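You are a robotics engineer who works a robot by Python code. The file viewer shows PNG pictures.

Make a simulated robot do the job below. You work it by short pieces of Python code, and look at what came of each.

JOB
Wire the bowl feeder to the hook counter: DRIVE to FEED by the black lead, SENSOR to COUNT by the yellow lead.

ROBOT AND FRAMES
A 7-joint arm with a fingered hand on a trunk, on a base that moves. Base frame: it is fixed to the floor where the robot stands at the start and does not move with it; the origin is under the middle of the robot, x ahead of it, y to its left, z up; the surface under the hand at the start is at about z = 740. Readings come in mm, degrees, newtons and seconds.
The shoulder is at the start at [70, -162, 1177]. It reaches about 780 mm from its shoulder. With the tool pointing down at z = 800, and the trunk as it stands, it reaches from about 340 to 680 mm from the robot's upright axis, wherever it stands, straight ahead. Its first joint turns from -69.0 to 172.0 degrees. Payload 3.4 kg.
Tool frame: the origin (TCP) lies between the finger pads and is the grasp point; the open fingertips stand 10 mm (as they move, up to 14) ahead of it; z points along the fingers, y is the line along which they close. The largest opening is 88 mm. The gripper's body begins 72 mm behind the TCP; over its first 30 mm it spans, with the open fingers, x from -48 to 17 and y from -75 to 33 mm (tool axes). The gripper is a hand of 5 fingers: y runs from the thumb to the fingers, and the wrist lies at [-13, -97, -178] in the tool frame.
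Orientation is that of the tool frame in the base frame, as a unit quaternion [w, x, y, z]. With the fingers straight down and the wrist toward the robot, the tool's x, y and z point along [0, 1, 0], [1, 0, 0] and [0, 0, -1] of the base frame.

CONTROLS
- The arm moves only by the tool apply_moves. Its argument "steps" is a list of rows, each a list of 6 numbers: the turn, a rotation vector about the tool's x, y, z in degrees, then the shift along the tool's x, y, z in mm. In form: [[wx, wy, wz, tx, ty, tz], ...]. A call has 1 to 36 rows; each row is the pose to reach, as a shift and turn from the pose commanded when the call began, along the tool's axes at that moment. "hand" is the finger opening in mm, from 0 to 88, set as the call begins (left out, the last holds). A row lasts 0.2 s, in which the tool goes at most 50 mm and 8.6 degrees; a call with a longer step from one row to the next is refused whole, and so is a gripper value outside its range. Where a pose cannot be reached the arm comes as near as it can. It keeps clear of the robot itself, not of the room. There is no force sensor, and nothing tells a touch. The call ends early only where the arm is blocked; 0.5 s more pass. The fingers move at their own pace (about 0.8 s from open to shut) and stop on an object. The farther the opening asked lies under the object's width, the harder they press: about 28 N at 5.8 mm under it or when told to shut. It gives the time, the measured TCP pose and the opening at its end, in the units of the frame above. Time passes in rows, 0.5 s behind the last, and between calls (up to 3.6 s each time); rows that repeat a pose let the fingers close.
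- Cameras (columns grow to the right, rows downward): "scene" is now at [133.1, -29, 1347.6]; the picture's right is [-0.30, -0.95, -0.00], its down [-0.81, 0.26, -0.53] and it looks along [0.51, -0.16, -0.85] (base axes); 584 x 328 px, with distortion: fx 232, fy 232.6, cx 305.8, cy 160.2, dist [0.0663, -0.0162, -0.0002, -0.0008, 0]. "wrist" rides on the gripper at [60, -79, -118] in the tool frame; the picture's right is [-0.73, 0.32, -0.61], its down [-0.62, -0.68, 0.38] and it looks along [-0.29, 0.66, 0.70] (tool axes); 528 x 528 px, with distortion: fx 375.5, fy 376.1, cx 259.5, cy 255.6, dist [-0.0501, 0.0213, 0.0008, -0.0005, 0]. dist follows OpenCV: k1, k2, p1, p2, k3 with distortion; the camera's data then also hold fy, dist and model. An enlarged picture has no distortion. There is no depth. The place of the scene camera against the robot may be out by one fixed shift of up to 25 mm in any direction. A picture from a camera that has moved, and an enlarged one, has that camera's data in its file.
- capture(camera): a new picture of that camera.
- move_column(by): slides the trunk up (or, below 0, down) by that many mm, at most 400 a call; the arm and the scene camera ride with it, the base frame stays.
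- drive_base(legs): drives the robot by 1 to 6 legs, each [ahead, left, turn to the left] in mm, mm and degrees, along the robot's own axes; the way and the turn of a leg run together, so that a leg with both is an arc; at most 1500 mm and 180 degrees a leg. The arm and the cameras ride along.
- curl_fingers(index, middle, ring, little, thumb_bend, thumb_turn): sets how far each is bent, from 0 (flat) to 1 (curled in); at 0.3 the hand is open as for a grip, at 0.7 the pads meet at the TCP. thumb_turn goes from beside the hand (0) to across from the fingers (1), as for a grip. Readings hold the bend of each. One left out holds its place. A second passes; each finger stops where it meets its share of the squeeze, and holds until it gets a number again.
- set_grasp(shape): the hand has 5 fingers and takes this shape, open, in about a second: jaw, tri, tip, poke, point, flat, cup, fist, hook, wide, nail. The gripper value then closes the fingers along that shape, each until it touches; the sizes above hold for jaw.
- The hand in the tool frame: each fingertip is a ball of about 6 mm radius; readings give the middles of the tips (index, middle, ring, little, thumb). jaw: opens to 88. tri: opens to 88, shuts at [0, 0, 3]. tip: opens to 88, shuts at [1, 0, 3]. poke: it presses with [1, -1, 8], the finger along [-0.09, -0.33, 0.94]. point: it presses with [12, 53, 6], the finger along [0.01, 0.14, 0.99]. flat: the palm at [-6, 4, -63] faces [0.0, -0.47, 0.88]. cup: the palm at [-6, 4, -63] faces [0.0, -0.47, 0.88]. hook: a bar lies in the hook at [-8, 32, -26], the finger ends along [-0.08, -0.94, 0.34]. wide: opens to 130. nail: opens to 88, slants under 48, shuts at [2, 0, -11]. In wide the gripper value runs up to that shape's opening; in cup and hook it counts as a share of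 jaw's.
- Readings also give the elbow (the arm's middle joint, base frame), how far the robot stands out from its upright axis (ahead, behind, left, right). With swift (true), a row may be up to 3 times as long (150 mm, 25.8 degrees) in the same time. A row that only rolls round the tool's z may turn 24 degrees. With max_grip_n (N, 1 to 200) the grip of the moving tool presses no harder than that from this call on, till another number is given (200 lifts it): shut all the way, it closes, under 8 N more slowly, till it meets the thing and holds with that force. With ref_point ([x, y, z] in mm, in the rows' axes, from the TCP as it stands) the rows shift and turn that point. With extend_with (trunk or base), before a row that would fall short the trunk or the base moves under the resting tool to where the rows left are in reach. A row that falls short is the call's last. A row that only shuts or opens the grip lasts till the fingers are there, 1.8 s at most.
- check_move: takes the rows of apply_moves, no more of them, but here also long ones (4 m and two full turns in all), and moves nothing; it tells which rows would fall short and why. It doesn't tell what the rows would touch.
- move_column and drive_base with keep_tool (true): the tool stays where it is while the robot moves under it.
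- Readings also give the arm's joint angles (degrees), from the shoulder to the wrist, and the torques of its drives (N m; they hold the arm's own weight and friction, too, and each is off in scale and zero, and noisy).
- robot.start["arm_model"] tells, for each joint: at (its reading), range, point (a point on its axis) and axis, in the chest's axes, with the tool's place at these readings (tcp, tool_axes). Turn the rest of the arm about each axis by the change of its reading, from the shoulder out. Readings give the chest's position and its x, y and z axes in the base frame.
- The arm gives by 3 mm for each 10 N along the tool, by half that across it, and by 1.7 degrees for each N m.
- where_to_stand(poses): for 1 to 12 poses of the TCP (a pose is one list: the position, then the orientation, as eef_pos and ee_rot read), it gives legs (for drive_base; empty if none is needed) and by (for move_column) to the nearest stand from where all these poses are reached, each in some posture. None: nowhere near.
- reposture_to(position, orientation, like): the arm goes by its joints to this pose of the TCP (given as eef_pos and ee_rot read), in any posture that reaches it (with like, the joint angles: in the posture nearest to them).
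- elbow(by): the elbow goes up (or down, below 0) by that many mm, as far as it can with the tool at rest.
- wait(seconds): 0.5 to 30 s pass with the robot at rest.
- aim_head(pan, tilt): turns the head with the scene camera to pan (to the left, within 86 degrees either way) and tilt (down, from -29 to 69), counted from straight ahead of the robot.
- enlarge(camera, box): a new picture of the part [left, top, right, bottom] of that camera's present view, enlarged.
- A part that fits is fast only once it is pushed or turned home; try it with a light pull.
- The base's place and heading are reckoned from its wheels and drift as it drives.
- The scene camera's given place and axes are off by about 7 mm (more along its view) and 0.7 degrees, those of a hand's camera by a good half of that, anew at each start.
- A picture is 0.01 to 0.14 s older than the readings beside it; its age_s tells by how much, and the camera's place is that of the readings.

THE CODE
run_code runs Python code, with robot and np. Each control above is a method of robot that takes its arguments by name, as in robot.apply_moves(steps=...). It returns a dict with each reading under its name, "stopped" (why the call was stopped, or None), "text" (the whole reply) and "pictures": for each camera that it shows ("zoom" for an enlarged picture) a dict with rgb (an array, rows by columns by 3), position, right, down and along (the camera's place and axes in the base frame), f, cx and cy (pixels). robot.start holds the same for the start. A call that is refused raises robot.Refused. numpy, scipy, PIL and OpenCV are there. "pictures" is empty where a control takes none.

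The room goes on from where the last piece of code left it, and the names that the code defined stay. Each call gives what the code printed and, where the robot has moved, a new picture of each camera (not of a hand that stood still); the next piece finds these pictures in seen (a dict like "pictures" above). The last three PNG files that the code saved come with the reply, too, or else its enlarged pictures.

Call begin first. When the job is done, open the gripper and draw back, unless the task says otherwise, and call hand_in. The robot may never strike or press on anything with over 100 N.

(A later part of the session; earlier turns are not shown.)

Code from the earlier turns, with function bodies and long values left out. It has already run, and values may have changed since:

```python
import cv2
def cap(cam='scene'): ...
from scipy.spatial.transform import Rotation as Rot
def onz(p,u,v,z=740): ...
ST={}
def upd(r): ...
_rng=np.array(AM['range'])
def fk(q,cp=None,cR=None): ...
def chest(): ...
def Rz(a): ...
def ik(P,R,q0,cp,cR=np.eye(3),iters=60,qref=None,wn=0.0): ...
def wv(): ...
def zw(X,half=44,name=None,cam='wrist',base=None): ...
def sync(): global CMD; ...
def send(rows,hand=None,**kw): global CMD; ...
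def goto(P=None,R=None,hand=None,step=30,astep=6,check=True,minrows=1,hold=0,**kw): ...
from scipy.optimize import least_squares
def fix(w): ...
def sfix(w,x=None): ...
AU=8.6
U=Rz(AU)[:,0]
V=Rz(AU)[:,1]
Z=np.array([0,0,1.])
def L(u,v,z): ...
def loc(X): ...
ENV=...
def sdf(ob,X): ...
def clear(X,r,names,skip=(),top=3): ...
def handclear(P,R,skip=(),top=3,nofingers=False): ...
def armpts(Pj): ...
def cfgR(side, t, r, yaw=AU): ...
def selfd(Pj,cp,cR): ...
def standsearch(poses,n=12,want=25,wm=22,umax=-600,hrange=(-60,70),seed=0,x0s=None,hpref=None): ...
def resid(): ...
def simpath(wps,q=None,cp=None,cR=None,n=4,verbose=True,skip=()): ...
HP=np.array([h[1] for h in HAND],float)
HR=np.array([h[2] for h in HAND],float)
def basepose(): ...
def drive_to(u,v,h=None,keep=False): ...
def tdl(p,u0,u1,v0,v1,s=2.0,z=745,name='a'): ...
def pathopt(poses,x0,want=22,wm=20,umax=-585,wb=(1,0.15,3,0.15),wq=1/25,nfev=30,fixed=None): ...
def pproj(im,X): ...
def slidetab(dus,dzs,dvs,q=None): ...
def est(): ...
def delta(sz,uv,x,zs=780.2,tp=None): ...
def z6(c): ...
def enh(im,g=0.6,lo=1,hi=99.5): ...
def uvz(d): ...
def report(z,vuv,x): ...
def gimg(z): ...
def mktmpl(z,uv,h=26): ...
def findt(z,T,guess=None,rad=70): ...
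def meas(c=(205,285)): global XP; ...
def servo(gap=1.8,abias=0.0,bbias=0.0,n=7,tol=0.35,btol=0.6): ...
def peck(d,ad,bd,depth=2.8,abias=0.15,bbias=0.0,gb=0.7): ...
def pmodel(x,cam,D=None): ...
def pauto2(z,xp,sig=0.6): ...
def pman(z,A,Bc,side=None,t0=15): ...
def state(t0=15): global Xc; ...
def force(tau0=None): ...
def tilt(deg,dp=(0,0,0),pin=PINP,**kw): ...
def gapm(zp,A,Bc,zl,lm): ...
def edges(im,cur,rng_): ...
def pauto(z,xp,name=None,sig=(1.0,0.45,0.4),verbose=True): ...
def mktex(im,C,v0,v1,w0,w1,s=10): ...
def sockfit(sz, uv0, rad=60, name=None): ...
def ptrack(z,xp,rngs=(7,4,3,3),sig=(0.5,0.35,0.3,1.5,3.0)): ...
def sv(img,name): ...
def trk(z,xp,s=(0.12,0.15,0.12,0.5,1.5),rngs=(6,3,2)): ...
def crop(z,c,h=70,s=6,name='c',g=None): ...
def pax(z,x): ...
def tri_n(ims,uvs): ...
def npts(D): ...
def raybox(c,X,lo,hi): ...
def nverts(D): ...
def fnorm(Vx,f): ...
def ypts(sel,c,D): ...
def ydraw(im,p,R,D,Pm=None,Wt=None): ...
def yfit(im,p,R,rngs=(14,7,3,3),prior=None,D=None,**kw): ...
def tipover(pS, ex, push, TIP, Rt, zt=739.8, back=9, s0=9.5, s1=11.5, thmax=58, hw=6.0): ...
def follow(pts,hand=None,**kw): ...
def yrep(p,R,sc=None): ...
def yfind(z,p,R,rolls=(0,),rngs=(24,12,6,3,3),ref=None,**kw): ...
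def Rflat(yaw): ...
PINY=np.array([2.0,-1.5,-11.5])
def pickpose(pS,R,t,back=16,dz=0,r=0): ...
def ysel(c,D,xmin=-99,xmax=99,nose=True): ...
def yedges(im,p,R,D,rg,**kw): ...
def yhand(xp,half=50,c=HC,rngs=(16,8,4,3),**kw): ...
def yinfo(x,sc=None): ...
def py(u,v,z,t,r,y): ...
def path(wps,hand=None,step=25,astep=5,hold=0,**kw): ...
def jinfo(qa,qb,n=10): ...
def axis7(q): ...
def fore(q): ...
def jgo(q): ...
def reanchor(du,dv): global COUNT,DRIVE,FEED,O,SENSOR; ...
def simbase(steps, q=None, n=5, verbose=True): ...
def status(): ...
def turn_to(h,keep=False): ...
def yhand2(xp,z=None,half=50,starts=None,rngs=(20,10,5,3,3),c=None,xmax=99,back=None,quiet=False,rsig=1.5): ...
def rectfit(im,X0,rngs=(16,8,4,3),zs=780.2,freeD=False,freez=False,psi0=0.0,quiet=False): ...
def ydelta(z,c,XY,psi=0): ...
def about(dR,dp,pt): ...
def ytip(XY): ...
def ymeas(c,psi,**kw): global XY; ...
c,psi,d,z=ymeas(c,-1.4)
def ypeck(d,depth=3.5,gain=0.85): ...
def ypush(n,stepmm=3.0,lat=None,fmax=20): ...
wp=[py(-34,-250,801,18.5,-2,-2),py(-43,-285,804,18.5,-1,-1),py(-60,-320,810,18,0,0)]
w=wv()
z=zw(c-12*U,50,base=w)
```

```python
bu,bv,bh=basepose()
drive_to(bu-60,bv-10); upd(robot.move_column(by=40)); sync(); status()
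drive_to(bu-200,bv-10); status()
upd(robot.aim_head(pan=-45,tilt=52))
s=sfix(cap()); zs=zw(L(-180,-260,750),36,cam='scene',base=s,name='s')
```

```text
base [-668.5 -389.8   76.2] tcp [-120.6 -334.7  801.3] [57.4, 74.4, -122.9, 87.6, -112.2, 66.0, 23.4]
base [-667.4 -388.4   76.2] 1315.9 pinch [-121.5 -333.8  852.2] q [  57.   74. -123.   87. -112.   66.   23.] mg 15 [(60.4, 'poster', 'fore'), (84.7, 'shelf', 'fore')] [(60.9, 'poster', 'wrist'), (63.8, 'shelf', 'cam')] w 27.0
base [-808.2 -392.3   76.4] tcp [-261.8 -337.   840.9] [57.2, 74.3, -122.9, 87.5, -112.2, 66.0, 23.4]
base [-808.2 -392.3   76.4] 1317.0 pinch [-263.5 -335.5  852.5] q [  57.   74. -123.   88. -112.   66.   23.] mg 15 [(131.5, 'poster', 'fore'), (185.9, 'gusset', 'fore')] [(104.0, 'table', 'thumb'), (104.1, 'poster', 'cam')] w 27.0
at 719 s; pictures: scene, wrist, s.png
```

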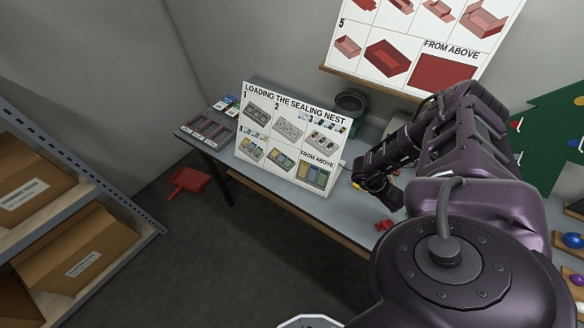

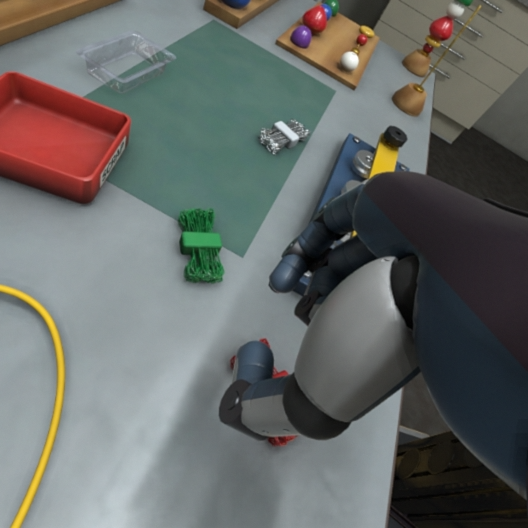

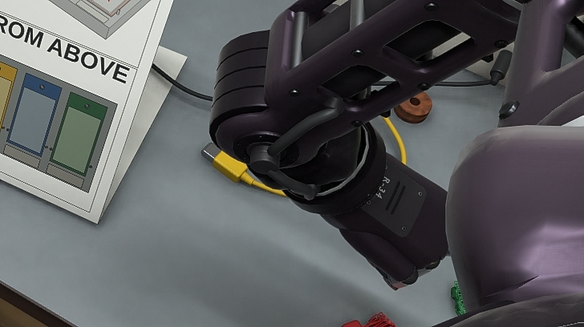

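```python
pt=onz(zs,204,148,746); pr_=onz(zs,243,174,746); print(loc(pt),loc(pr_),np.degrees(np.arctan2((pt-pr_)@V,(pt-pr_)@U)))
poses=[py(-215,-230,810,12,0,95),py(-200,-205,747,20,0,100),py(-190,-250,810,20,0,60),py(-130,-320,830,20,0,0)]
x0s=[np.r_[b[0]/100,b[1]/100,b[2]/30,b[3]/100,np.r_[np.tile(q_,3),[50,70,-110,75,-120,60,-5]]/30] for b,q_ in [((-808,-300,60,1250),[50,70,-110,70,-150,20,-60.]),((-780,-150,45,1250),[50,70,-110,70,-150,20,-60.]),((-820,-100,30,1200),[60,60,-120,60,-140,20,-70.])]]
out=standsearch(poses,x0s=x0s,umax=-595,hrange=(-60,85))
for P,R in poses: print(handclear(P,R,top=3,skip=('table',)))
for c_,x in out[:2]: print(x[:4]*[100,100,30,100]); print((x[4:].reshape(-1,7)*30).round())
```

```text
[-216.1 -185.4  746. ] [-222.5 -223.4  746. ] 80.38463582879443
5.6 base [-884.   -77.4 1124.9] head 54 q [  28.   103.5  -86.3   81.7 -136.8   -2.5  -85. ] mg 21 [(136.0, 'poster', 'fore'), (204.2, 'gusset', 'fore')] elb [-478.4 -312.9 1165.9]
6.0 base [-893.2 -111.  1128.9] head 56 q [  31.7  102.6  -87.9   82.  -129.5    1.1  -91.5] mg 20 [(136.0, 'poster', 'fore'), (204.2, 'gusset', 'fore')] elb [-477.4 -329.5 1163.9]
6.8 base [-891.7 -139.9 1146.8] head 48 q [  79.9   90.6 -119.    82.9 -122.1   17.6 -110.2] mg 19 [(136.0, 'poster', 'fore'), (204.2, 'gusset', 'fore')] elb [-485.9 -390.4 1130.3]
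[(50.7, 'tray', 'index'), (80.5, 'poster', 'thumb'), (130.2, 'spool', 'index')]
[(-8.5, 'tray', 'index'), (49.2, 'poster', 'cam'), (93.4, 'spool', 'little')]
[(41.2, 'tray', 'index'), (46.2, 'poster', 'cam'), (98.9, 'spool', 'index')]
[(45.4, 'poster', 'wrist'), (63.3, 'tray', 'thumb'), (79.4, 'spool', 'index')]
[-884.   -77.4   53.7 1124.9]
[[  28.  103.  -86.   82. -137.   -2.  -85.]
 [  40.   89. -103.   62. -136.  -19.  -83.]
 [  63.  103. -109.   84. -142.   24.  -58.]
 [  74.   83. -113.   48. -111.   60.  -47.]]
[-893.2 -111.    56.2 1128.9]
[[  32.  103.  -88.   82. -129.    1.  -91.]
 [  41.   88. -104.   62. -133.  -17.  -84.]
 [  64.  102. -110.   84. -142.   26.  -56.]
 [  74.   81. -115.   45. -108.   61.  -46.]]
at 719 s; pictures: none, as the robot has not moved
```

```python
for b in [(-850,-250,60,1200),(-870,-150,55,1160),(-850,-330,70,1200),(-880,-250,60,1180)]:
    print(b)
    simbase([((-808,-392,76.4,1317),py(-263,-335,860,18,0,20)),(b,py(-250,-300,850,15,0,40)),(None,py(-240,-245,810,12,0,80)),(None,py(-221,-215,775,20,0,80)),(None,py(-221,-215,747,20,0,80))])
```

```text
(-850, -250, 60, 1200)
[-808. -392.   76. 1317.] [-263. -335.  860.] e 0.0 mg 15 [  58.   77. -126.   97. -131.   65.   21.] (138.9, 'poster', 'fore') [(169.1, 'poster', 'fore'), (223.6, 'gusset', 'fore')] (108.7, 'knob', 'little') self 162
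[-850. -250.   60. 1200.] [-250. -300.  850.] e 0.0 mg 11 [  72.   97. -118.  110. -147.   68.  -23.] (162.6, 'poster', 'fore') [(162.6, 'poster', 'fore'), (217.2, 'gusset', 'fore')] (94.5, 'poster', 'cam') self 158
[-850. -250.   60. 1200.] [-240. -245.  810.] e 0.011 mg 0 [  95.   93. -147.  101. -164.   42.  -44.] (146.7, 'poster', 'fore') [(146.7, 'poster', 'fore'), (186.5, 'table', 'fore')] (61.5, 'table', 'thumb') self 160
[-850. -250.   60. 1200.] [-221. -215.  775.] e 0.053 mg 0 [ -30.   62.    2.   90. -164.   40.  -74.] (117.0, 'poster', 'fore') [(117.0, 'poster', 'fore'), (141.3, 'table', 'fore')] (22.2, 'tray', 'index') self 133
[-850. -250.   60. 1200.] [-221. -215.  747.] e 0.0 mg 0 [ -24.   50.    8.   84. -164.   39.  -90.] (107.7, 'poster', 'fore') [(107.7, 'poster', 'fore'), (113.3, 'table', 'fore')] (-1.6, 'table', 'thumb') self 111
(-870, -150, 55, 1160)
[-808. -392.   76. 1317.] [-263. -335.  860.] e 0.0 mg 15 [  58.   77. -126.   97. -131.   65.   21.] (138.9, 'poster', 'fore') [(169.1, 'poster', 'fore'), (223.6, 'gusset', 'fore')] (108.7, 'knob', 'little') self 162
[-870. -150.   55. 1160.] [-250. -300.  850.] e 0.0 mg 13 [  70.  108. -110.  107. -144.   59.  -40.] (162.6, 'poster', 'fore') [(162.6, 'poster', 'fore'), (217.1, 'gusset', 'fore')] (94.5, 'poster', 'cam') self 151
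[-870. -150.   55. 1160.] [-240. -245.  810.] e 0.0 mg 5 [  66.  102. -115.   99. -159.   29.  -58.] (147.8, 'poster', 'fore') [(147.8, 'poster', 'fore'), (184.7, 'table', 'fore')] (61.5, 'table', 'thumb') self 155
[-870. -150.   55. 1160.] [-221. -215.  775.] e 0.045 mg 0 [  97.   96. -147.   89. -164.   22.  -48.] (115.4, 'poster', 'fore') [(115.4, 'poster', 'fore'), (150.8, 'table', 'fore')] (22.2, 'tray', 'index') self 158
[-870. -150.   55. 1160.] [-221. -215.  747.] e 0.104 mg 0 [ -43.   74.    2.   84. -164.   23.  -62.] (102.3, 'poster', 'fore') [(107.7, 'poster', 'fore'), (113.3, 'table', 'fore')] (-1.6, 'table', 'thumb') self 148
(-850, -330, 70, 1200)
[-808. -392.   76. 1317.] [-263. -335.  860.] e 0.0 mg 15 [  58.   77. -126.   97. -131.   65.   21.] (138.9, 'poster', 'fore') [(169.1, 'poster', 'fore'), (223.6, 'gusset', 'fore')] (108.7, 'knob', 'little') self 162
[-850. -330.   70. 1200.] [-250. -300.  850.] e 0.0 mg 10 [  71.   98. -118.  109. -142.   71.  -18.] (162.6, 'poster', 'fore') [(162.6, 'poster', 'fore'), (217.1, 'gusset', 'fore')] (94.5, 'poster', 'cam') self 158
[-850. -330.   70. 1200.] [-240. -245.  810.] e 0.0 mg 2 [  67.   93. -122.  101. -162.   46.  -35.] (147.8, 'poster', 'fore') [(147.8, 'poster', 'fore'), (184.7, 'table', 'fore')] (61.5, 'table', 'thumb') self 160
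[-850. -330.   70. 1200.] [-221. -215.  775.] e 0.018 mg 0 [ -29.   51.   15.   89. -164.   48.  -83.] (117.0, 'poster', 'fore') [(117.0, 'poster', 'fore'), (141.8, 'table', 'fore')] (22.2, 'tray', 'index') self 114
[-850. -330.   70. 1200.] [-221. -215.  747.] e 0.027 mg 0 [ -24.   44.   16.   83. -164.   45.  -93.] (108.3, 'poster', 'fore') [(108.3, 'poster', 'fore'), (115.8, 'table', 'fore')] (-1.6, 'table', 'thumb') self 101
(-880, -250, 60, 1180)
[-808. -392.   76. 1317.] [-263. -335.  860.] e 0.0 mg 15 [  58.   77. -126.   97. -131.   65.   21.] (138.9, 'poster', 'fore') [(169.1, 'poster', 'fore'), (223.6, 'gusset', 'fore')] (108.7, 'knob', 'little') self 162
[-880. -250.   60. 1180.] [-250. -300.  850.] e 0.0 mg 12 [  74.   98. -114.  105. -142.   67.  -32.] (162.6, 'poster', 'fore') [(162.6, 'poster', 'fore'), (217.2, 'gusset', 'fore')] (94.5, 'poster', 'cam') self 158
[-880. -250.   60. 1180.] [-240. -245.  810.] e 0.0 mg 6 [  70.   93. -118.   97. -158.   38.  -51.] (147.8, 'poster', 'fore') [(147.8, 'poster', 'fore'), (184.7, 'table', 'fore')] (61.5, 'table', 'thumb') self 160
[-880. -250.   60. 1180.] [-221. -215.  775.] e 0.001 mg 0 [ -16.   80.  -28.   86. -164.   32.  -50.] (117.0, 'poster', 'fore') [(117.0, 'poster', 'fore'), (141.3, 'table', 'fore')] (22.2, 'tray', 'index') self 156
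[-880. -250.   60. 1180.] [-221. -215.  747.] e 0.0 mg 0 [ -15.   72.  -23.   80. -164.   31.  -59.] (107.7, 'poster', 'fore') [(107.7, 'poster', 'fore'), (113.3, 'table', 'fore')] (-1.6, 'table', 'thumb') self 148
at 719 s; pictures: none, as the robot has not moved
```

```python
poses=[py(-232,-235,800,15,0,80),py(-225,-215,747,20,0,80),py(-225,-230,790,20,0,70),py(-200,-280,810,20,0,35)]
x0s=[np.r_[b[0]/100,b[1]/100,b[2]/30,b[3]/100,np.tile(q_,4)/30] for b,q_ in [((-900,-300,60,1200),[50,80,-110,60,-130,30,-60.]),((-880,-150,45,1200),[60,70,-110,60,-130,20,-80.]),((-850,-300,60,1300),[50,70,-120,50,-130,20,-60.]),((-850,-450,70,1250),[50,70,-120,50,-130,40,-60.])]]
out=standsearch(poses,x0s=x0s,umax=-595,hrange=(30,80))
for c_,x in out[:4]: print(x[:4]*[100,100,30,100]); print((x[4:].reshape(-1,7)*30).round())
```

```text
1.4 base [-926.7 -144.  1152.8] head 35 q [  68.3   70.9 -102.3   76.1 -133.5   28.9  -89.5] mg 22 [(137.9, 'poster', 'fore'), (201.3, 'gusset', 'fore')] elb [-518.7 -396.4 1100.8]
1.4 base [-950.1 -240.9 1144.5] head 55 q [  45.1   83.9  -80.4   77.2 -135.    31.2  -80.8] mg 22 [(137.9, 'poster', 'fore'), (201.3, 'gusset', 'fore')] elb [-503.6 -411.3 1105.7]
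1.5 base [-953.3 -297.  1163.5] head 54 q [  60.7   74.1  -96.6   71.7 -136.6   33.8  -75.9] mg 22 [(137.9, 'poster', 'fore'), (201.3, 'gusset', 'fore')] elb [-491.9 -423.5 1106.8]
1.5 base [-953.5 -317.9 1165.4] head 58 q [  58.6   75.9  -95.6   71.5 -136.9   33.8  -73.3] mg 22 [(137.9, 'poster', 'fore'), (201.3, 'gusset', 'fore')] elb [-487.2 -424.5 1110.5]
[-926.7 -144.    35.4 1152.8]
[[  68.   71. -102.   76. -133.   29.  -89.]
 [  60.   63. -101.   64. -139.   18.  -80.]
 [  64.   69.  -99.   75. -142.   31.  -71.]
 [  67.   65.  -96.   69. -138.   56.  -52.]]
[-950.1 -240.9   55.  1144.5]
[[  45.   84.  -80.   77. -135.   31.  -81.]
 [  41.   75.  -81.   65. -142.   21.  -71.]
 [  44.   81.  -81.   76. -142.   34.  -63.]
 [  49.   78.  -78.   69. -136.   59.  -48.]]
[-953.3 -297.    54.4 1163.5]
[[  61.   74.  -97.   72. -137.   34.  -76.]
 [  54.   65.  -97.   57. -141.   22.  -66.]
 [  59.   71.  -97.   69. -142.   36.  -60.]
 [  63.   67.  -95.   61. -133.   59.  -45.]]
[-953.5 -317.9   58.1 1165.4]
[[  59.   76.  -96.   71. -137.   34.  -73.]
 [  52.   66.  -96.   57. -142.   22.  -63.]
 [  57.   73.  -96.   69. -142.   36.  -57.]
 [  61.   69.  -95.   61. -132.   59.  -43.]]
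at 719 s; pictures: none, as the robot has not moved
```

```python
upd(robot.move_column(by=30)); sync()
drive_to(-950,-300); turn_to(57); status()
simbase([(None,py(-290,-340,880,18,0,15)),((-950,-300,57,1165),None),(None,py(-250,-290,840,15,0,45)),(None,py(-240,-245,805,12,0,78)),(None,py(-225,-215,747,20,0,80))]);
```

```text
base [-944.1 -302.6   76.6] tcp [-396.6 -244.8  870.3] [57.1, 74.7, -122.4, 87.8, -112.3, 66.3, 23.3]
base [-946.  -301.5   56.3] 1345.0 pinch [-413.3 -434.9  883.1] q [  57.   75. -122.   88. -112.   66.   23.] mg 15 [(242.1, 'knob', 'fore'), (256.6, 'table', 'fore')] [(100.2, 'knob', 'thumb'), (121.7, 'strt', 'thumb')] w 27.0
[-946. -301.   56. 1345.] [-290. -340.  880.] e 0.0 mg 15 [  61.   63. -123.   66. -122.   57.   -8.] (190.7, 'poster', 'fore') [(190.7, 'poster', 'fore'), (240.3, 'gusset', 'fore')] (116.1, 'knob', 'index') self 159
[-950. -300.   57. 1165.] [-290. -340.  880.] e 0.049 mg 0 [ 116.   85. -147.   94. -125.   81.  -22.] (185.2, 'poster', 'fore') [(185.2, 'poster', 'fore'), (236.3, 'gusset', 'fore')] (116.1, 'knob', 'index') self 165
[-950. -300.   57. 1165.] [-250. -290.  840.] e 0.0 mg 0 [ 106.   78. -147.   86. -131.   57.  -40.] (159.8, 'poster', 'fore') [(159.8, 'poster', 'fore'), (211.9, 'table', 'fore')] (90.5, 'poster', 'cam') self 167
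[-950. -300.   57. 1165.] [-240. -245.  805.] e 0.0 mg 0 [  96.   73. -147.   77. -138.   31.  -57.] (144.0, 'poster', 'fore') [(144.0, 'poster', 'fore'), (179.7, 'table', 'fore')] (56.5, 'table', 'thumb') self 168
[-950. -300.   57. 1165.] [-225. -215.  747.] e 0.0 mg 2 [  72.   64. -133.   59. -155.   16.  -32.] (109.6, 'poster', 'fore') [(109.6, 'poster', 'fore'), (113.3, 'table', 'fore')] (-1.6, 'table', 'thumb') self 163
at 724 s; pictures: scene, wrist
```

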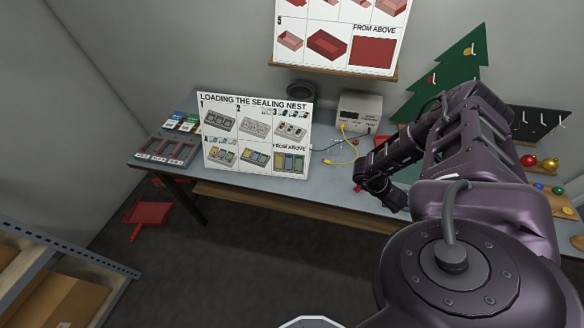

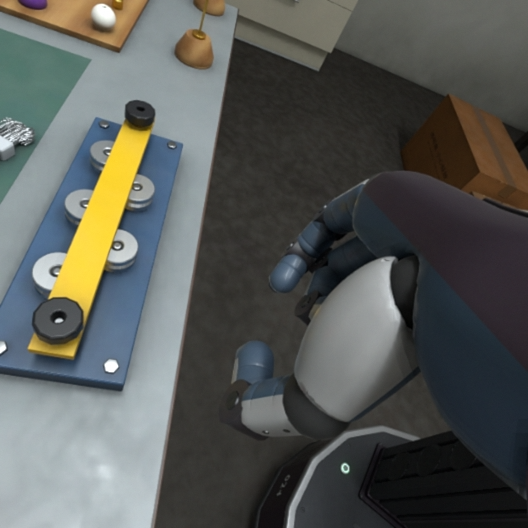

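```python
w=fix(wv()); print('box',loc(onz(w,412,172,0)))
s=sfix(cap()); zs=zw(L(-150,-270,750),30,cam='scene',base=s,name='s')
for mid in (py(-280,-300,880,15,0,55),py(-270,-290,870,15,0,60)):
  simbase([(None,mid),((-946,-301,56.3,1175),None),(None,py(-240,-245,805,12,0,78)),(None,py(-225,-215,747,20,0,80))]); print()
```

```text
box [-1631.7 -1965.2     0. ]
[-946. -301.   56. 1345.] [-280. -300.  880.] e 0.0 mg 15 [  63.   67. -128.   73. -149.   40.  -19.] (216.7, 'poster', 'fore') [(216.7, 'poster', 'fore'), (245.1, 'knob', 'fore')] (131.4, 'table', 'thumb') self 162
[-946. -301.   56. 1175.] [-280. -300.  880.] e 0.0 mg 15 [  92.   92. -120.  101. -140.   64.  -53.] (216.7, 'poster', 'fore') [(216.7, 'poster', 'fore'), (245.1, 'knob', 'fore')] (131.4, 'table', 'thumb') self 162
[-946. -301.   56. 1175.] [-240. -245.  805.] e 0.0 mg 19 [  82.   75. -128.   77. -139.   34.  -62.] (144.0, 'poster', 'fore') [(144.0, 'poster', 'fore'), (179.7, 'table', 'fore')] (56.5, 'table', 'thumb') self 167
[-946. -301.   56. 1175.] [-225. -215.  747.] e 0.0 mg 12 [  64.   64. -121.   58. -152.   18.  -41.] (109.6, 'poster', 'fore') [(109.6, 'poster', 'fore'), (113.3, 'table', 'fore')] (-1.6, 'table', 'thumb') self 161

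[-946. -301.   56. 1345.] [-270. -290.  870.] e 0.0 mg 13 [  62.   64. -129.   67. -151.   35.  -20.] (205.7, 'poster', 'fore') [(205.7, 'poster', 'fore'), (235.8, 'knob', 'fore')] (121.4, 'table', 'thumb') self 160
[-946. -301.   56. 1175.] [-270. -290.  870.] e 0.0 mg 14 [  93.   90. -124.   97. -141.   58.  -55.] (205.7, 'poster', 'fore') [(205.7, 'poster', 'fore'), (235.8, 'knob', 'fore')] (121.4, 'table', 'thumb') self 163
[-946. -301.   56. 1175.] [-240. -245.  805.] e 0.0 mg 17 [  84.   74. -130.   77. -139.   34.  -61.] (144.0, 'poster', 'fore') [(144.0, 'poster', 'fore'), (179.7, 'table', 'fore')] (56.5, 'table', 'thumb') self 167
[-946. -301.   56. 1175.] [-225. -215.  747.] e 0.0 mg 11 [  65.   63. -123.   58. -153.   18.  -39.] (109.6, 'poster', 'fore') [(109.6, 'poster', 'fore'), (113.3, 'table', 'fore')] (-1.6, 'table', 'thumb') self 161
at 724 s; pictures: s.png
```

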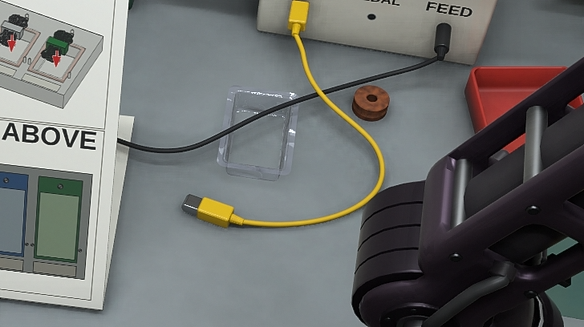

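```python
path([py(-280,-300,880,15,0,55)],step=20,astep=5); status()
upd(robot.move_column(by=-170,keep_tool=True)); sync(); status()
upd(robot.elbow(by=-25)); sync(); status()
simpath([py(-245,-245,800,12,0,78),py(-225,-215,747,20,0,80)])
```

```text
base [-945.7 -301.5   56.4] 1345.0 pinch [-280.4 -299.3  879.8] q [  62.   68. -125.   74. -150.   42.  -20.] mg 14 [(217.1, 'poster', 'fore'), (245.5, 'knob', 'fore')] [(131.2, 'table', 'thumb'), (137.1, 'knob', 'little')] w 27.0
base [-945.8 -300.9   56.4] 1176.1 pinch [-280.6 -299.7  880.1] q [  88.   92. -117.  101. -141.   65.  -52.] mg 16 [(217.6, 'poster', 'fore'), (245.5, 'knob', 'fore')] [(131.5, 'table', 'thumb'), (136.8, 'knob', 'little')] w 27.0
base [-945.8 -300.9   56.4] 1176.1 pinch [-280.7 -299.7  879.9] q [  88.   92. -117.  101. -141.   65.  -52.] mg 16 [(217.6, 'poster', 'fore'), (245.4, 'knob', 'fore')] [(131.3, 'table', 'thumb'), (136.8, 'knob', 'little')] w 27.0
[332.1 113.6 788.3] e 0.0 mg 22 [  78.5   75.4 -124.    77.4 -141.3   35.   -60.6] (51.5, 'table', 'thumb') self 166
[347.4 147.9 735.5] e 0.0 mg 12 [  63.3   64.  -119.    57.9 -151.7   18.2  -42.5] (-1.6, 'table', 'thumb') self 161
at 731 s; pictures: scene, wrist
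```

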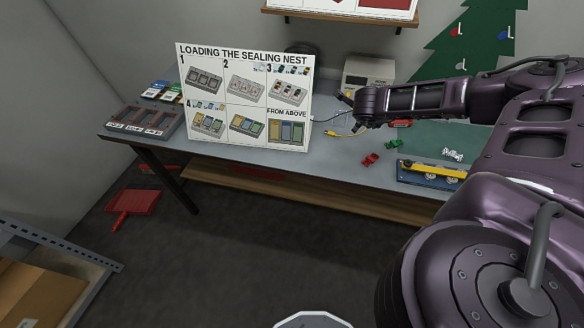

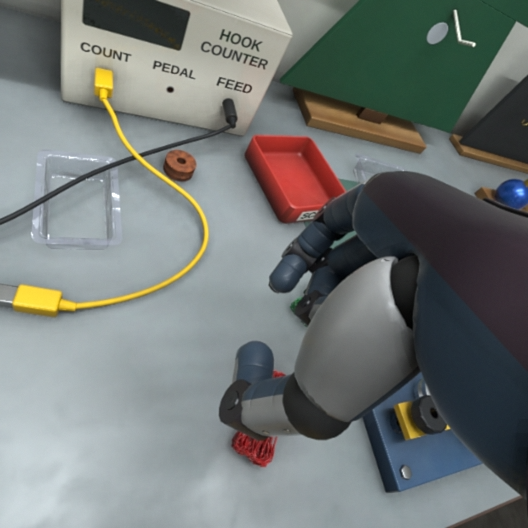

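```python
w=fix(wv()); print('PEDAL',loc(onz(w,170.5,89.5,780.2)),'spool',loc(onz(w,181,160,755)),'plug',loc(onz(w,15,297,746)),loc(onz(w,60,303,746)),'tray',loc(onz(w,31,243,762)),loc(onz(w,122,246,762)))
gA=onz(w,15,297,746); e_=gA-onz(w,60,303,746); yawA=np.degrees(np.arctan2(e_@V,e_@U)); print(yawA)
path([py(-250,-245,800,12,0,78)],step=15,hold=1); status()
w=wv(); za=fix(zw(gA-5*e_/np.linalg.norm(e_),56,base=w)); pA2,RA2,sc,img=yfind(za,gA,Rflat(yawA),(0,12,24,-12),rngs=(40,20,10,5,3,3)); yrep(pA2,RA2,sc); sv(img,'p')
```

```text
PEDAL [   0.7 -315.   780.2] spool [ -67.9 -323.3  755. ] plug [-202.3 -200.1  746. ] [-207.4 -226.2  746. ] tray [-171.1 -208.1  762. ] [-171.3 -265.3  762. ]
78.8859097181947
base [-945.1 -300.8   56.4] 1175.1 pinch [-248.  -245.4  800.1] q [  77.   76. -122.   79. -142.   37.  -60.] mg 22 [(146.9, 'poster', 'fore'), (174.7, 'table', 'fore')] [(51.6, 'table', 'thumb'), (58.9, 'tray', 'index')] w 27.0
shoulder [-202.9 -201.4  745.8] yaw 76.5 pitch -1.3 wide-axis elev 2.9 0.91
at 733 s; pictures: scene, wrist, p.png
```

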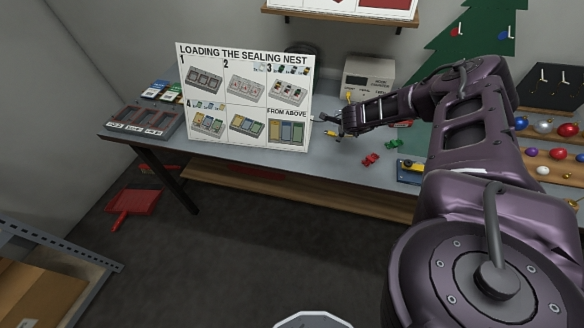

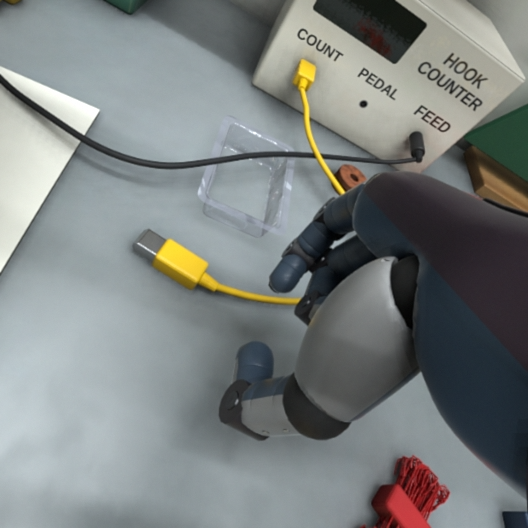

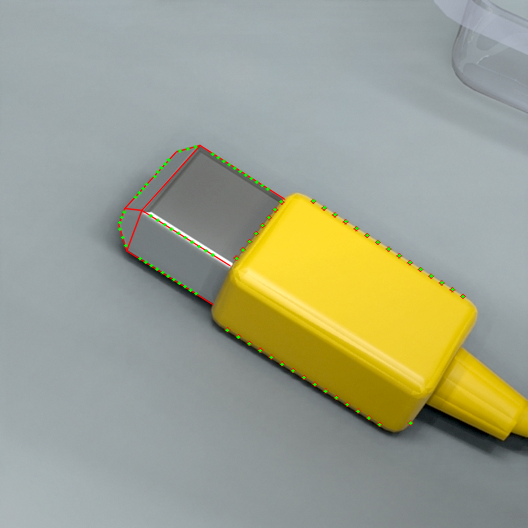

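```python
reanchor(0,-1.5)
send([[0]*6]*5,hand=86); print(ST['fingertips']); IDX=np.array(ST['fingertips'][0])
exA=RA2[:,0].copy(); exA[2]=0; exA/=np.linalg.norm(exA); near=np.cross(Z,exA)
Rt=cfgR(1,8,0,AU+77)
cA=pA2-14*exA; cA[2]=0; st=cA-near*(7.3+6+2.0)
for z_ in (790,748.5):
    P=st+z_*Z-Rt@IDX; print(loc(st),loc(P+Rt@np.array(ST['fingertips'][4])),handclear(P,Rt,top=3,skip=('table',)))
simpath([(st+790*Z-Rt@IDX,Rt),(st+748.5*Z-Rt@IDX,Rt),(st+748.5*Z+32*near-Rt@IDX,Rt)],skip=('table',))
goto(st+785*Z-Rt@IDX,Rt,step=10,hold=1)
w=wv(); za=fix(zw(pA2-5*exA,60,base=w)); p1,R1,sc,img=yfind(za,pA2,RA2,(0,)); yrep(p1,R1,sc); sv(img,'p')
```

```text
[[-0.6, 48.7, 2.0], [-7.4, -2.9, -40.1], [-20.8, -6.3, -46.0], [-30.2, -7.2, -52.4], [-0.6, -48.7, 0.8]]
[-191.3 -217.1    0. ] [-286.2 -195.3  791.2] [(43.1, 'poster', 'thumb'), (57.0, 'tray', 'index'), (96.4, 'gusset', 'cam')]
[-191.3 -217.1    0. ] [-286.2 -195.3  749.7] [(30.7, 'tray', 'index'), (42.6, 'poster', 'thumb'), (80.8, 'gusset', 'cam')]
[331.2 151.5 792.1] e 0.0 mg 24 [  79.2   68.6 -121.9   73.2 -133.5   41.9  -67. ] (43.1, 'poster', 'thumb') self 166
[331.2 151.5 750.6] e 0.0 mg 25 [  72.    63.2 -122.3   65.3 -134.6   36.1  -62. ] (30.7, 'tray', 'index') self 163
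[299.3 154.2 750.6] e 0.0 mg 22 [  72.8   65.5 -121.7   75.3 -141.6   42.6  -54.7] (34.3, 'poster', 'thumb') self 164
shoulder [-202.7 -200.5  745.4] yaw 76.7 pitch -1.0 wide-axis elev 3.1 0.91
at 741 s; pictures: scene, wrist, p.png
```

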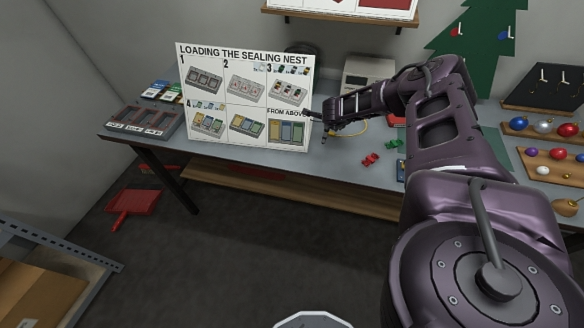

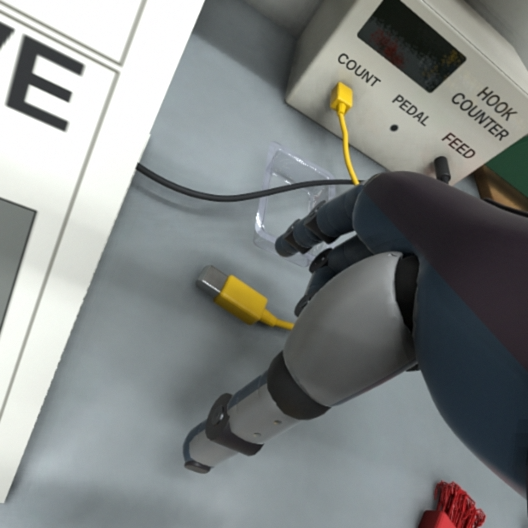

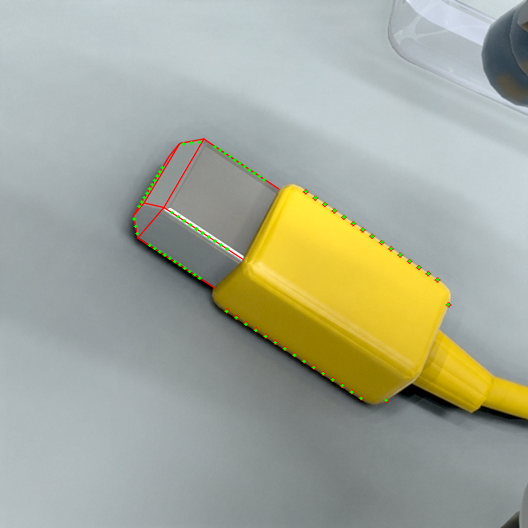

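```python
P=st+748.3*Z-Rt@IDX
goto(P,Rt,step=5,hold=1); w=resid(); a1=enh(zw(pA2-8*exA,80,base=w)['rgb'],0.8)
dr=(near-U*0.3); dr/=np.linalg.norm(dr)
follow([P+d_*dr for d_ in (2,4,7,10,13,16,19,22,25,28,31,34,34)]+[P+31*dr+2*Z,P+30*dr+12*Z,P+30*dr+30*Z])
path([py(-255,-235,790,12,0,75)],step=12,hand=26,hold=1)
w=wv(); tdl(fix(w),-340,-130,-330,-130,3.5,z=746,name='a'); sv(a1,'s')
```

```text
meas-cmd [-0.76, 0.01, 0.41] [0.09, 0.2, -0.0] w 81.0
at 748 s; pictures: scene, wrist, a.png, s.png
```

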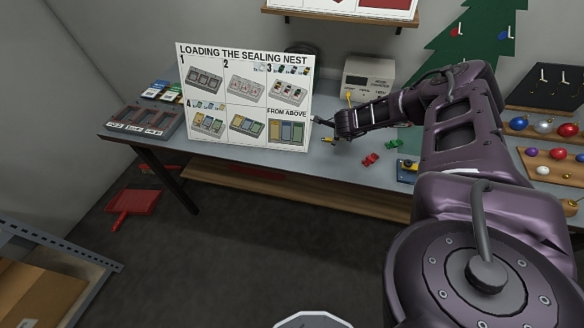

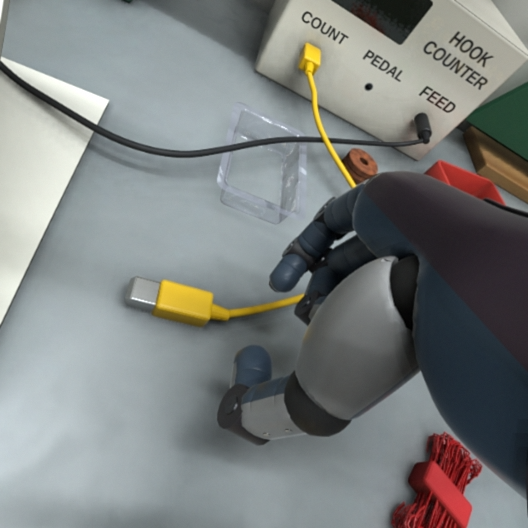

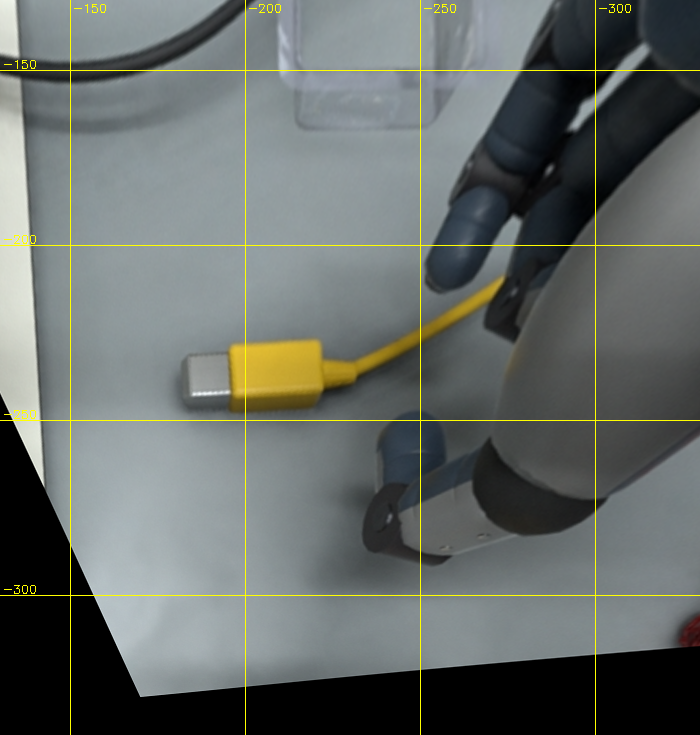

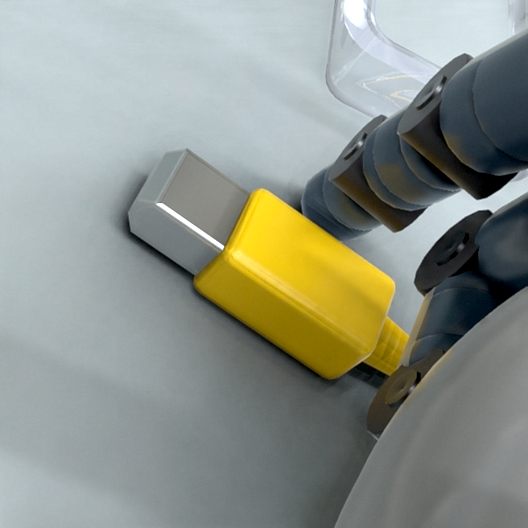

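```python
psS=[py(-17,-69.4,780,21,-2,0),py(-42,-69.4,781,21,-2,0)]
for P,R in psS: print(handclear(P,R,top=4))
x0s=[np.r_[b[0]/100,b[1]/100,b[2]/30,b[3]/100,np.tile(q_,2)/30] for b,q_ in [((-592,266,47,1312),[34.6,68,-123,55,-111,32,-12.]),((-592,100,65,1330),[35,65,-115,55,-105,45,0.]),((-592,-100,76,1330),[45,60,-115,55,-100,55,5.]),((-592,400,30,1300),[34.6,68,-123,55,-111,32,-12.])]]
out=standsearch(psS,x0s=x0s,umax=-590,hrange=(-60,85))
for c_,x in out[:4]:
    cp_,cR_=L(x[0]*100,x[1]*100,x[3]*100),Rz(AU+x[2]*30)
    for q in x[4:].reshape(-1,7)*30: print('  ',q.round(),clear(*armpts(fk(q,cp_,cR_)[2]),top=3))
```

```text
[(5.1, 'bowl', 'cam'), (7.5, 'feeder', 'thumb'), (16.8, 'gold', 'thumb'), (30.4, 'table', 'thumb')]
[(17.4, 'gold', 'thumb'), (22.0, 'bowl', 'cam'), (31.2, 'gusset', 'palm'), (31.4, 'table', 'thumb')]
6.9 base [-590.   140.4 1255. ] head 85 q [   3.9   74.5 -126.    71.3 -138.    16.6   63.9] mg 19 [(21.3, 'shelf', 'fore'), (25.0, 'poster', 'fore')] elb [-135.3  160.9 1150.4]
7.1 base [-590.   152.9 1251.2] head 84 q [   4.    75.2 -126.    71.5 -140.5   16.9   64.7] mg 18 [(21.0, 'shelf', 'fore'), (25.6, 'poster', 'fore')] elb [-133.7  161.8 1150.1]
8.0 base [-590.   148.2 1269.7] head 82 q [   5.7   72.4 -126.3   67.7 -132.7   17.3   57.1] mg 21 [(20.1, 'shelf', 'fore'), (23.8, 'poster', 'fore')] elb [-138.4  153.4 1153.9]
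8.1 base [-590.   188.6 1263. ] head 77 q [   6.6   73.7 -126.3   66.8 -138.    17.8   57.1] mg 18 [(19.9, 'shelf', 'fore'), (24.3, 'poster', 'fore')] elb [-137.   154.4 1153.6]
   [   4.   75. -126.   71. -138.   17.   64.] [(21.3, 'shelf', 'fore'), (25.0, 'poster', 'fore'), (39.8, 'big', 'fore')]
   [   1.   76. -121.   78. -145.   22.   69.] [(12.1, 'poster', 'fore'), (28.8, 'shelf', 'fore'), (45.4, 'big', 'fore')]
   [   4.   75. -126.   71. -140.   17.   65.] [(21.0, 'shelf', 'fore'), (25.6, 'poster', 'fore'), (39.6, 'big', 'fore')]
   [  -3.   77. -115.   78. -146.   23.   67.] [(12.7, 'poster', 'fore'), (27.3, 'shelf', 'fore'), (43.7, 'big', 'fore')]
   [   6.   72. -126.   68. -133.   17.   57.] [(20.1, 'shelf', 'fore'), (23.8, 'poster', 'fore'), (38.0, 'big', 'fore')]
   [   5.   74. -124.   74. -142.   22.   66.] [(11.0, 'poster', 'fore'), (28.5, 'shelf', 'fore'), (44.5, 'big', 'fore')]
   [   7.   74. -126.   67. -138.   18.   57.] [(19.9, 'shelf', 'fore'), (24.3, 'poster', 'fore'), (37.9, 'big', 'fore')]
   [   5.   75. -123.   73. -146.   23.   64.] [(11.6, 'poster', 'fore'), (28.0, 'shelf', 'fore'), (44.1, 'big', 'fore')]
at 748 s; pictures: none, as the robot has not moved
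```

```python
poses=[py(-190,-310,930,15,0,15),py(-130,-320,905,12,0,0),py(-72,-315,875,10,0,0),py(-62,-250,870,10,0,0),py(-58,-190,860,10,0,0),py(-54,-130,840,11,0,0),py(-48,-80,810,14,0,0),py(-41,-69.4,781,17.5,-2,0),py(-17,-69.4,780,22,-2,0)]
x0=[]
for k,(P,R) in enumerate(poses):
    l=loc(P); b=np.array([min(-592,l[0]-540),l[1]+215,80,1270+(l[2]-770)]); q,e=ik(P,R,[8,74,-122,70,-135,22,58],L(b[0],b[1],b[3]),Rz(AU+b[2])); x0.append(np.r_[b,q])
X=pathopt(poses,np.array(x0),umax=-592,want=25,wm=18)
```

```text
cost 75.2
[-189. -311.  918.] [-659. -207.   80. 1445.] [  14.   74. -113.   96. -150.   50.   52.] mg 14 [(120.6, 'poster', 'fore'), (162.6, 'shelf', 'fore')] [(79.4, 'poster', 'cam'), (103.3, 'shelf', 'cam')]
[-130. -321.  893.] [-650. -138.   80. 1402.] [  12.   78. -120.   81. -128.   25.   40.] mg 27 [(63.6, 'poster', 'fore'), (75.8, 'shelf', 'fore')] [(22.5, 'shelf', 'cam'), (37.8, 'big', 'cam')]
[ -72. -316.  863.] [-640.  -70.   80. 1332.] [   7.   80. -127.   70. -105.    8.   17.] mg 20 [(17.4, 'shelf', 'fore'), (25.7, 'big', 'fore')] [(15.6, 'shelf', 'wrist'), (26.9, 'big', 'wrist')]
[ -62. -251.  858.] [-634.   23.   80. 1324.] [   1.   77. -129.   66.  -93.    1.    9.] mg 18 [(11.0, 'shelf', 'fore'), (17.0, 'poster', 'fore')] [(8.2, 'shelf', 'wrist'), (19.3, 'poster', 'wrist')]
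[ -58. -191.  848.] [-627.  104.   80. 1308.] [  -3.   76. -130.   64.  -93.   -3.   11.] mg 17 [(10.0, 'shelf', 'fore'), (16.2, 'poster', 'fore')] [(10.1, 'shelf', 'wrist'), (19.2, 'poster', 'wrist')]
[ -54. -132.  828.] [-622.  168.   80. 1302.] [  -5.   72. -130.   59. -104.   -4.   25.] mg 17 [(13.9, 'shelf', 'fore'), (18.7, 'poster', 'fore')] [(21.9, 'gusset', 'wrist'), (23.4, 'poster', 'wrist')]
[-47. -81. 798.] [-612.  169.   80. 1298.] [   4.   73. -128.   65. -126.    7.   46.] mg 19 [(16.5, 'poster', 'fore'), (18.3, 'shelf', 'fore')] [(33.0, 'bowl', 'cam'), (34.2, 'poster', 'wrist')]
[-39. -71. 769.] [-597.  175.   80. 1240.] [   9.   79. -129.   77. -143.   17.   60.] mg 18 [(18.8, 'poster', 'fore'), (23.9, 'shelf', 'fore')] [(15.0, 'bowl', 'cam'), (17.4, 'gold', 'thumb')]
[-15. -71. 769.] [-594.  179.   80. 1246.] [   7.   76. -129.   70. -144.   17.   66.] mg 18 [(23.2, 'poster', 'fore'), (23.9, 'shelf', 'fore')] [(6.4, 'bowl', 'cam'), (7.6, 'feeder', 'thumb')]
at 748 s; pictures: none, as the robot has not moved
```

```python
from scipy.optimize import minimize
def slidecost(x,zp,vs=(-300,-260,-230,-200,-160,-120,-85),ret=False):
    # x: base u, heading, chest z, q(7); base v follows so that the pinch is at v
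    cp_,cR_=L(x[0],0,x[2]),Rz(AU+x[1]); q=x[3:]; p,R,Pj,_,_=fk(q,cp_,cR_); l=loc(p+R@PINY)
    XA,rA,_=armpts(Pj); XH=p+HP@R.T; XT=(p+R@(PINY+np.array([31,0,10.])))[None]; Xs=np.vstack([XA,XH,XT]); rr=np.r_[rA,HR,8]
    ds=[]
    for v_ in vs:
        Y=Xs+(v_-l[1])*V
        for k in ('shelf','big','poster','gusset','bowl','counter','feeder'): ds.append((sdf(ENV[k],Y)-rr).min())
    ds=np.array(ds); a=R@np.array([0.95,0,0.31])
    if ret: return l,ds.reshape(len(vs),-1).min(0),R
    return np.r_[np.maximum(30-ds,0)**1.5/10,(l[2]-zp)/2,np.maximum(20-np.minimum(q-_rng[:,0],_rng[:,1]-q),0)/3,np.degrees(np.arctan2(a@V,a@U))/10,np.degrees(np.arcsin(a[2]))/12,np.degrees(np.arcsin(R[2,1]))/20,max(20-selfd(Pj,cp_,cR_),0)/4,max(15-abs(q[5]),0)/5]
for zp in (840,870,900):
    x0=np.r_[-620,78,1310,5,74,-124,64,-115,20,35]
    s_=least_squares(slidecost,x0,args=(zp,),bounds=(np.r_[-900,30,1000,_rng[:,0]],np.r_[-594,82,1440,_rng[:,1]]),x_scale=np.r_[30,10,30,[10]*7],max_nfev=60)
    l,ds,R=slidecost(s_.x,zp,ret=True); Bm=Rz(AU).T@R@np.diag([1,-1,-1.]); e=Rot.from_matrix(Bm).as_euler('ZXY',degrees=True)
    print(zp,round(s_.cost,1),s_.x.round(1),'pinch',l.round(),'clear',ds.round(),'yaw,r,t',e[0].round(1),e[1].round(1),(-e[2]).round(1))
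```

```text
840 251.6 [-673.1   71.6 1316.5    9.2   79.3 -120.4   55.6  -33.3   14.2  -61.6] pinch [ -73. -262.  847.] clear [15. 26. 10. 16. 43. 33. 42.] yaw,r,t -3.9 7.6 8.7
870 64.9 [-675.3   74.8 1323.3   -2.1   80.  -124.    58.1  -85.3  -12.4  -26.1] pinch [ -63. -274.  880.] clear [22. 28. 17. 22. 31. 28. 62.] yaw,r,t 24.4 8.0 7.1
900 59.6 [-651.5   75.8 1320.9   -9.2   77.1 -128.6   58.9  -84.1   -7.4  -20.2] pinch [ -78. -355.  904.] clear [21. 26. 16. 21. 47. 48. 85.] yaw,r,t 18.0 -3.7 -0.1
at 748 s; pictures: none, as the robot has not moved
```

```python
def desc(b,q):
    cp_,cR_=L(b[0],b[1],b[3]),Rz(AU+b[2]); p,R,Pj,Aj,_=fk(np.array(q,float),cp_,cR_); d=Pj[3]-Pj[5]
    print('pinch',loc(p+R@PINY).round(),'wrist',loc(Pj[5]).round(),'fore',(uvz(d*100/np.linalg.norm(d))).round(),'j6 axis',uvz(Aj[5]*100).round(),'j7 axis',uvz(Aj[6]*100).round(),clear(*armpts(Pj),top=2),handclear(p,R,top=2))
desc((-604,105,47,1360),[34.6,68,-122.9,55,-111,31.8,-12])
desc((-675.3,44,74.8,1323.3),[-2.1,80,-124,58.1,-85.3,-12.4,-26.1])
desc((-627,64,80,1308),[-3,76,-130,64,-93,-3,11])
desc((-597,175,80,1240),[9,79,-129,77,-143,17,60])
desc((-592,266,47,1312),[34.6,68,-122.9,55,-111,31.8,-12])
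cp,cR=chest(); p,R,Pj,Aj,_=fk(ST['joint angles'],cp,cR); print(uvz(Aj[5]*100))
s=sfix(cap()); zs=zw(Pj[5]+40*(Pj[3]-Pj[5])/270,36,cam='scene',base=s); img=np.ascontiguousarray(enh(zs['rgb'],0.7))
a6=Aj[5]; e1=(Pj[3]-Pj[5]); e1-=a6*(e1@a6); e1/=np.linalg.norm(e1); e2=np.cross(a6,e1); th=np.linspace(0,2*np.pi,40)
for sg in (-1,1): cv2.polylines(img,[(pproj(zs,Pj[5]+sg*35*a6+40*(np.outer(np.cos(th),e1)+np.outer(np.sin(th),e2)))*8).astype(np.int32)],True,(255,0,0),1,cv2.LINE_AA,3)
sv(cv2.resize(img,None,fx=2,fy=2,interpolation=cv2.INTER_CUBIC),'s')
```

```text
pinch [ -52. -231.  837.] wrist [ -95. -135.  998.] fore [-37.  16.  92.] j6 axis [-94.  17. -30.] j7 axis [ 14. -60. -79.] [(10.2, 'shelf', 'fore'), (13.2, 'poster', 'fore')] [(19.7, 'poster', 'wrist'), (23.4, 'shelf', 'wrist')]
pinch [ -63. -231.  881.] wrist [-125. -180. 1056.] fore [-36.  58.  73.] j6 axis [-95.   1. -32.] j7 axis [ 29. -40. -87.] [(21.8, 'shelf', 'fore'), (28.1, 'big', 'fore')] [(21.5, 'shelf', 'cam'), (28.5, 'big', 'wrist')]
pinch [ -60. -234.  863.] wrist [-105. -136. 1023.] fore [-26.  64.  73.] j6 axis [-99. -16.  -6.] j7 axis [ 14. -61. -78.] [(9.4, 'shelf', 'fore'), (13.5, 'poster', 'fore')] [(12.1, 'shelf', 'wrist'), (13.1, 'poster', 'wrist')]
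pinch [-47. -70. 779.] wrist [-108.   31.  931.] fore [-10.  49.  87.] j6 axis [-63. -68.  38.] j7 axis [ 22. -63. -75.] [(16.0, 'poster', 'fore'), (25.8, 'shelf', 'fore')] [(15.0, 'gold', 'thumb'), (15.5, 'bowl', 'cam')]
pinch [-40. -70. 789.] wrist [-83.  26. 950.] fore [-37.  16.  92.] j6 axis [-94.  17. -30.] j7 axis [ 14. -60. -79.] [(16.7, 'shelf', 'fore'), (18.9, 'poster', 'fore')] [(8.0, 'bowl', 'cam'), (26.3, 'gold', 'thumb')]
[-74.9 -27.  -60.5]
at 748 s; pictures: s.png
```

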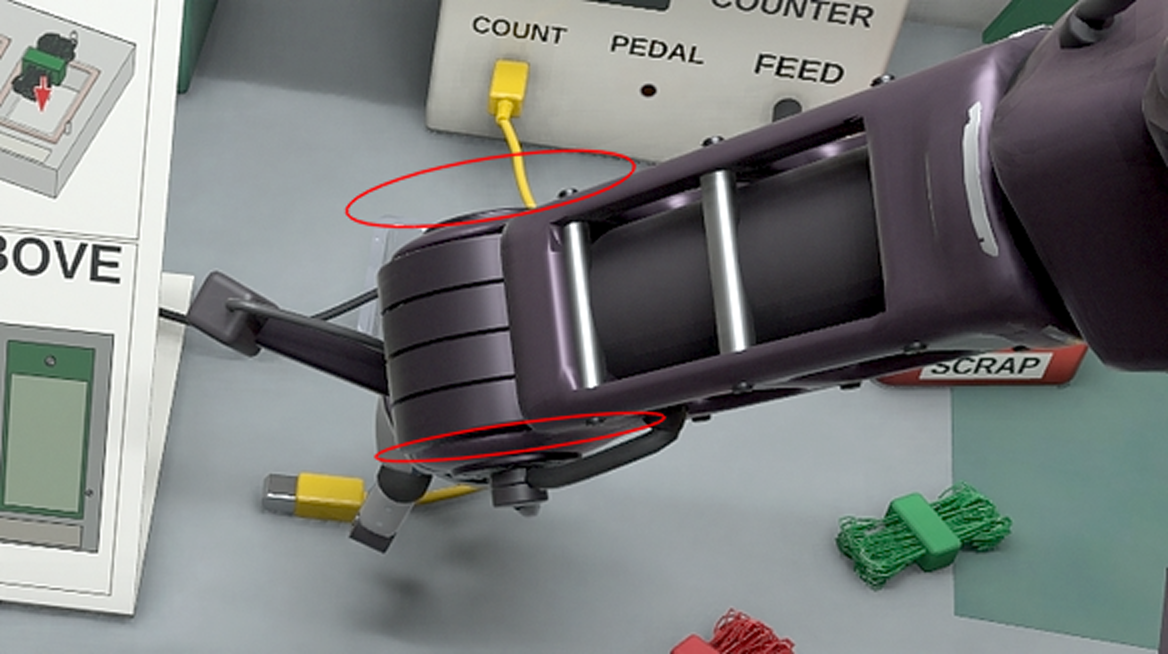

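```python
def sc2(y,zp): return np.r_[slidecost(np.r_[y[0],80,y[1:]],zp),(y[0]+600)/25]
for zp in (875,890):
    y0=np.r_[-660,1323,-6,80,-124,58,-85,-12,-22]
    s_=least_squares(sc2,y0,args=(zp,),bounds=(np.r_[-900,1000,_rng[:,0]],np.r_[-594,1440,_rng[:,1]]),x_scale=np.r_[30,30,[10]*7],max_nfev=60)
    xF=np.r_[s_.x[0],80,s_.x[1:]]; l,ds,R=slidecost(xF,zp,vs=np.arange(-320,-70,10),ret=True); Bm=Rz(AU).T@R@np.diag([1,-1,-1.]); e=Rot.from_matrix(Bm).as_euler('ZXY',degrees=True)
    print(zp,round(s_.cost,1),xF.round(1),'pinch',l.round(),'clear',ds.round(),'yaw,r,t',e[0].round(1),e[1].round(1),(-e[2]).round(1))
    if zp==875: XF=xF.copy(); LF=l.copy(); EF=(-e[2],e[1],e[0])
for v_ in (-260,-230,-200,-170,-140): desc((XF[0],v_-LF[1],80,XF[2]),XF[3:])
```

```text
875 77.7 [-667.6   80.  1335.3   -4.3   77.9 -123.6   60.9  -87.4  -13.8   -6.9] pinch [ -67. -232.  876.] clear [20. 27. 16. 20. 32. 28. 59.] yaw,r,t 13.2 11.9 10.2
890 49.1 [-668.5   80.  1331.1   -5.5   77.8 -126.7   60.8  -77.9   -9.8  -27.3] pinch [ -70. -271.  890.] clear [22. 28. 16. 21. 36. 36. 71.] yaw,r,t 22.6 2.7 3.0
pinch [ -67. -260.  876.] wrist [-123. -211. 1053.] fore [-33.  57.  75.] j6 axis [-97.  -8. -22.] j7 axis [ 24. -38. -89.] [(20.2, 'shelf', 'fore'), (27.2, 'big', 'fore')] [(20.2, 'shelf', 'cam'), (27.6, 'big', 'wrist')]
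pinch [ -67. -230.  876.] wrist [-123. -181. 1053.] fore [-33.  57.  75.] j6 axis [-97.  -8. -22.] j7 axis [ 24. -38. -89.] [(20.2, 'shelf', 'fore'), (27.2, 'big', 'fore')] [(20.2, 'shelf', 'cam'), (27.6, 'big', 'wrist')]
pinch [ -67. -200.  876.] wrist [-123. -151. 1053.] fore [-33.  57.  75.] j6 axis [-97.  -8. -22.] j7 axis [ 24. -38. -89.] [(18.7, 'poster', 'fore'), (20.2, 'shelf', 'fore')] [(18.5, 'poster', 'wrist'), (20.2, 'shelf', 'cam')]
pinch [ -67. -170.  876.] wrist [-123. -121. 1053.] fore [-33.  57.  75.] j6 axis [-97.  -8. -22.] j7 axis [ 24. -38. -89.] [(16.9, 'poster', 'fore'), (20.2, 'shelf', 'fore')] [(16.2, 'poster', 'flange'), (20.2, 'shelf', 'cam')]
pinch [ -67. -140.  876.] wrist [-123.  -91. 1053.] fore [-33.  57.  75.] j6 axis [-97.  -8. -22.] j7 axis [ 24. -38. -89.] [(18.6, 'poster', 'fore'), (20.2, 'shelf', 'fore')] [(17.2, 'poster', 'flange'), (20.2, 'shelf', 'cam')]
at 748 s; pictures: none, as the robot has not moved
```

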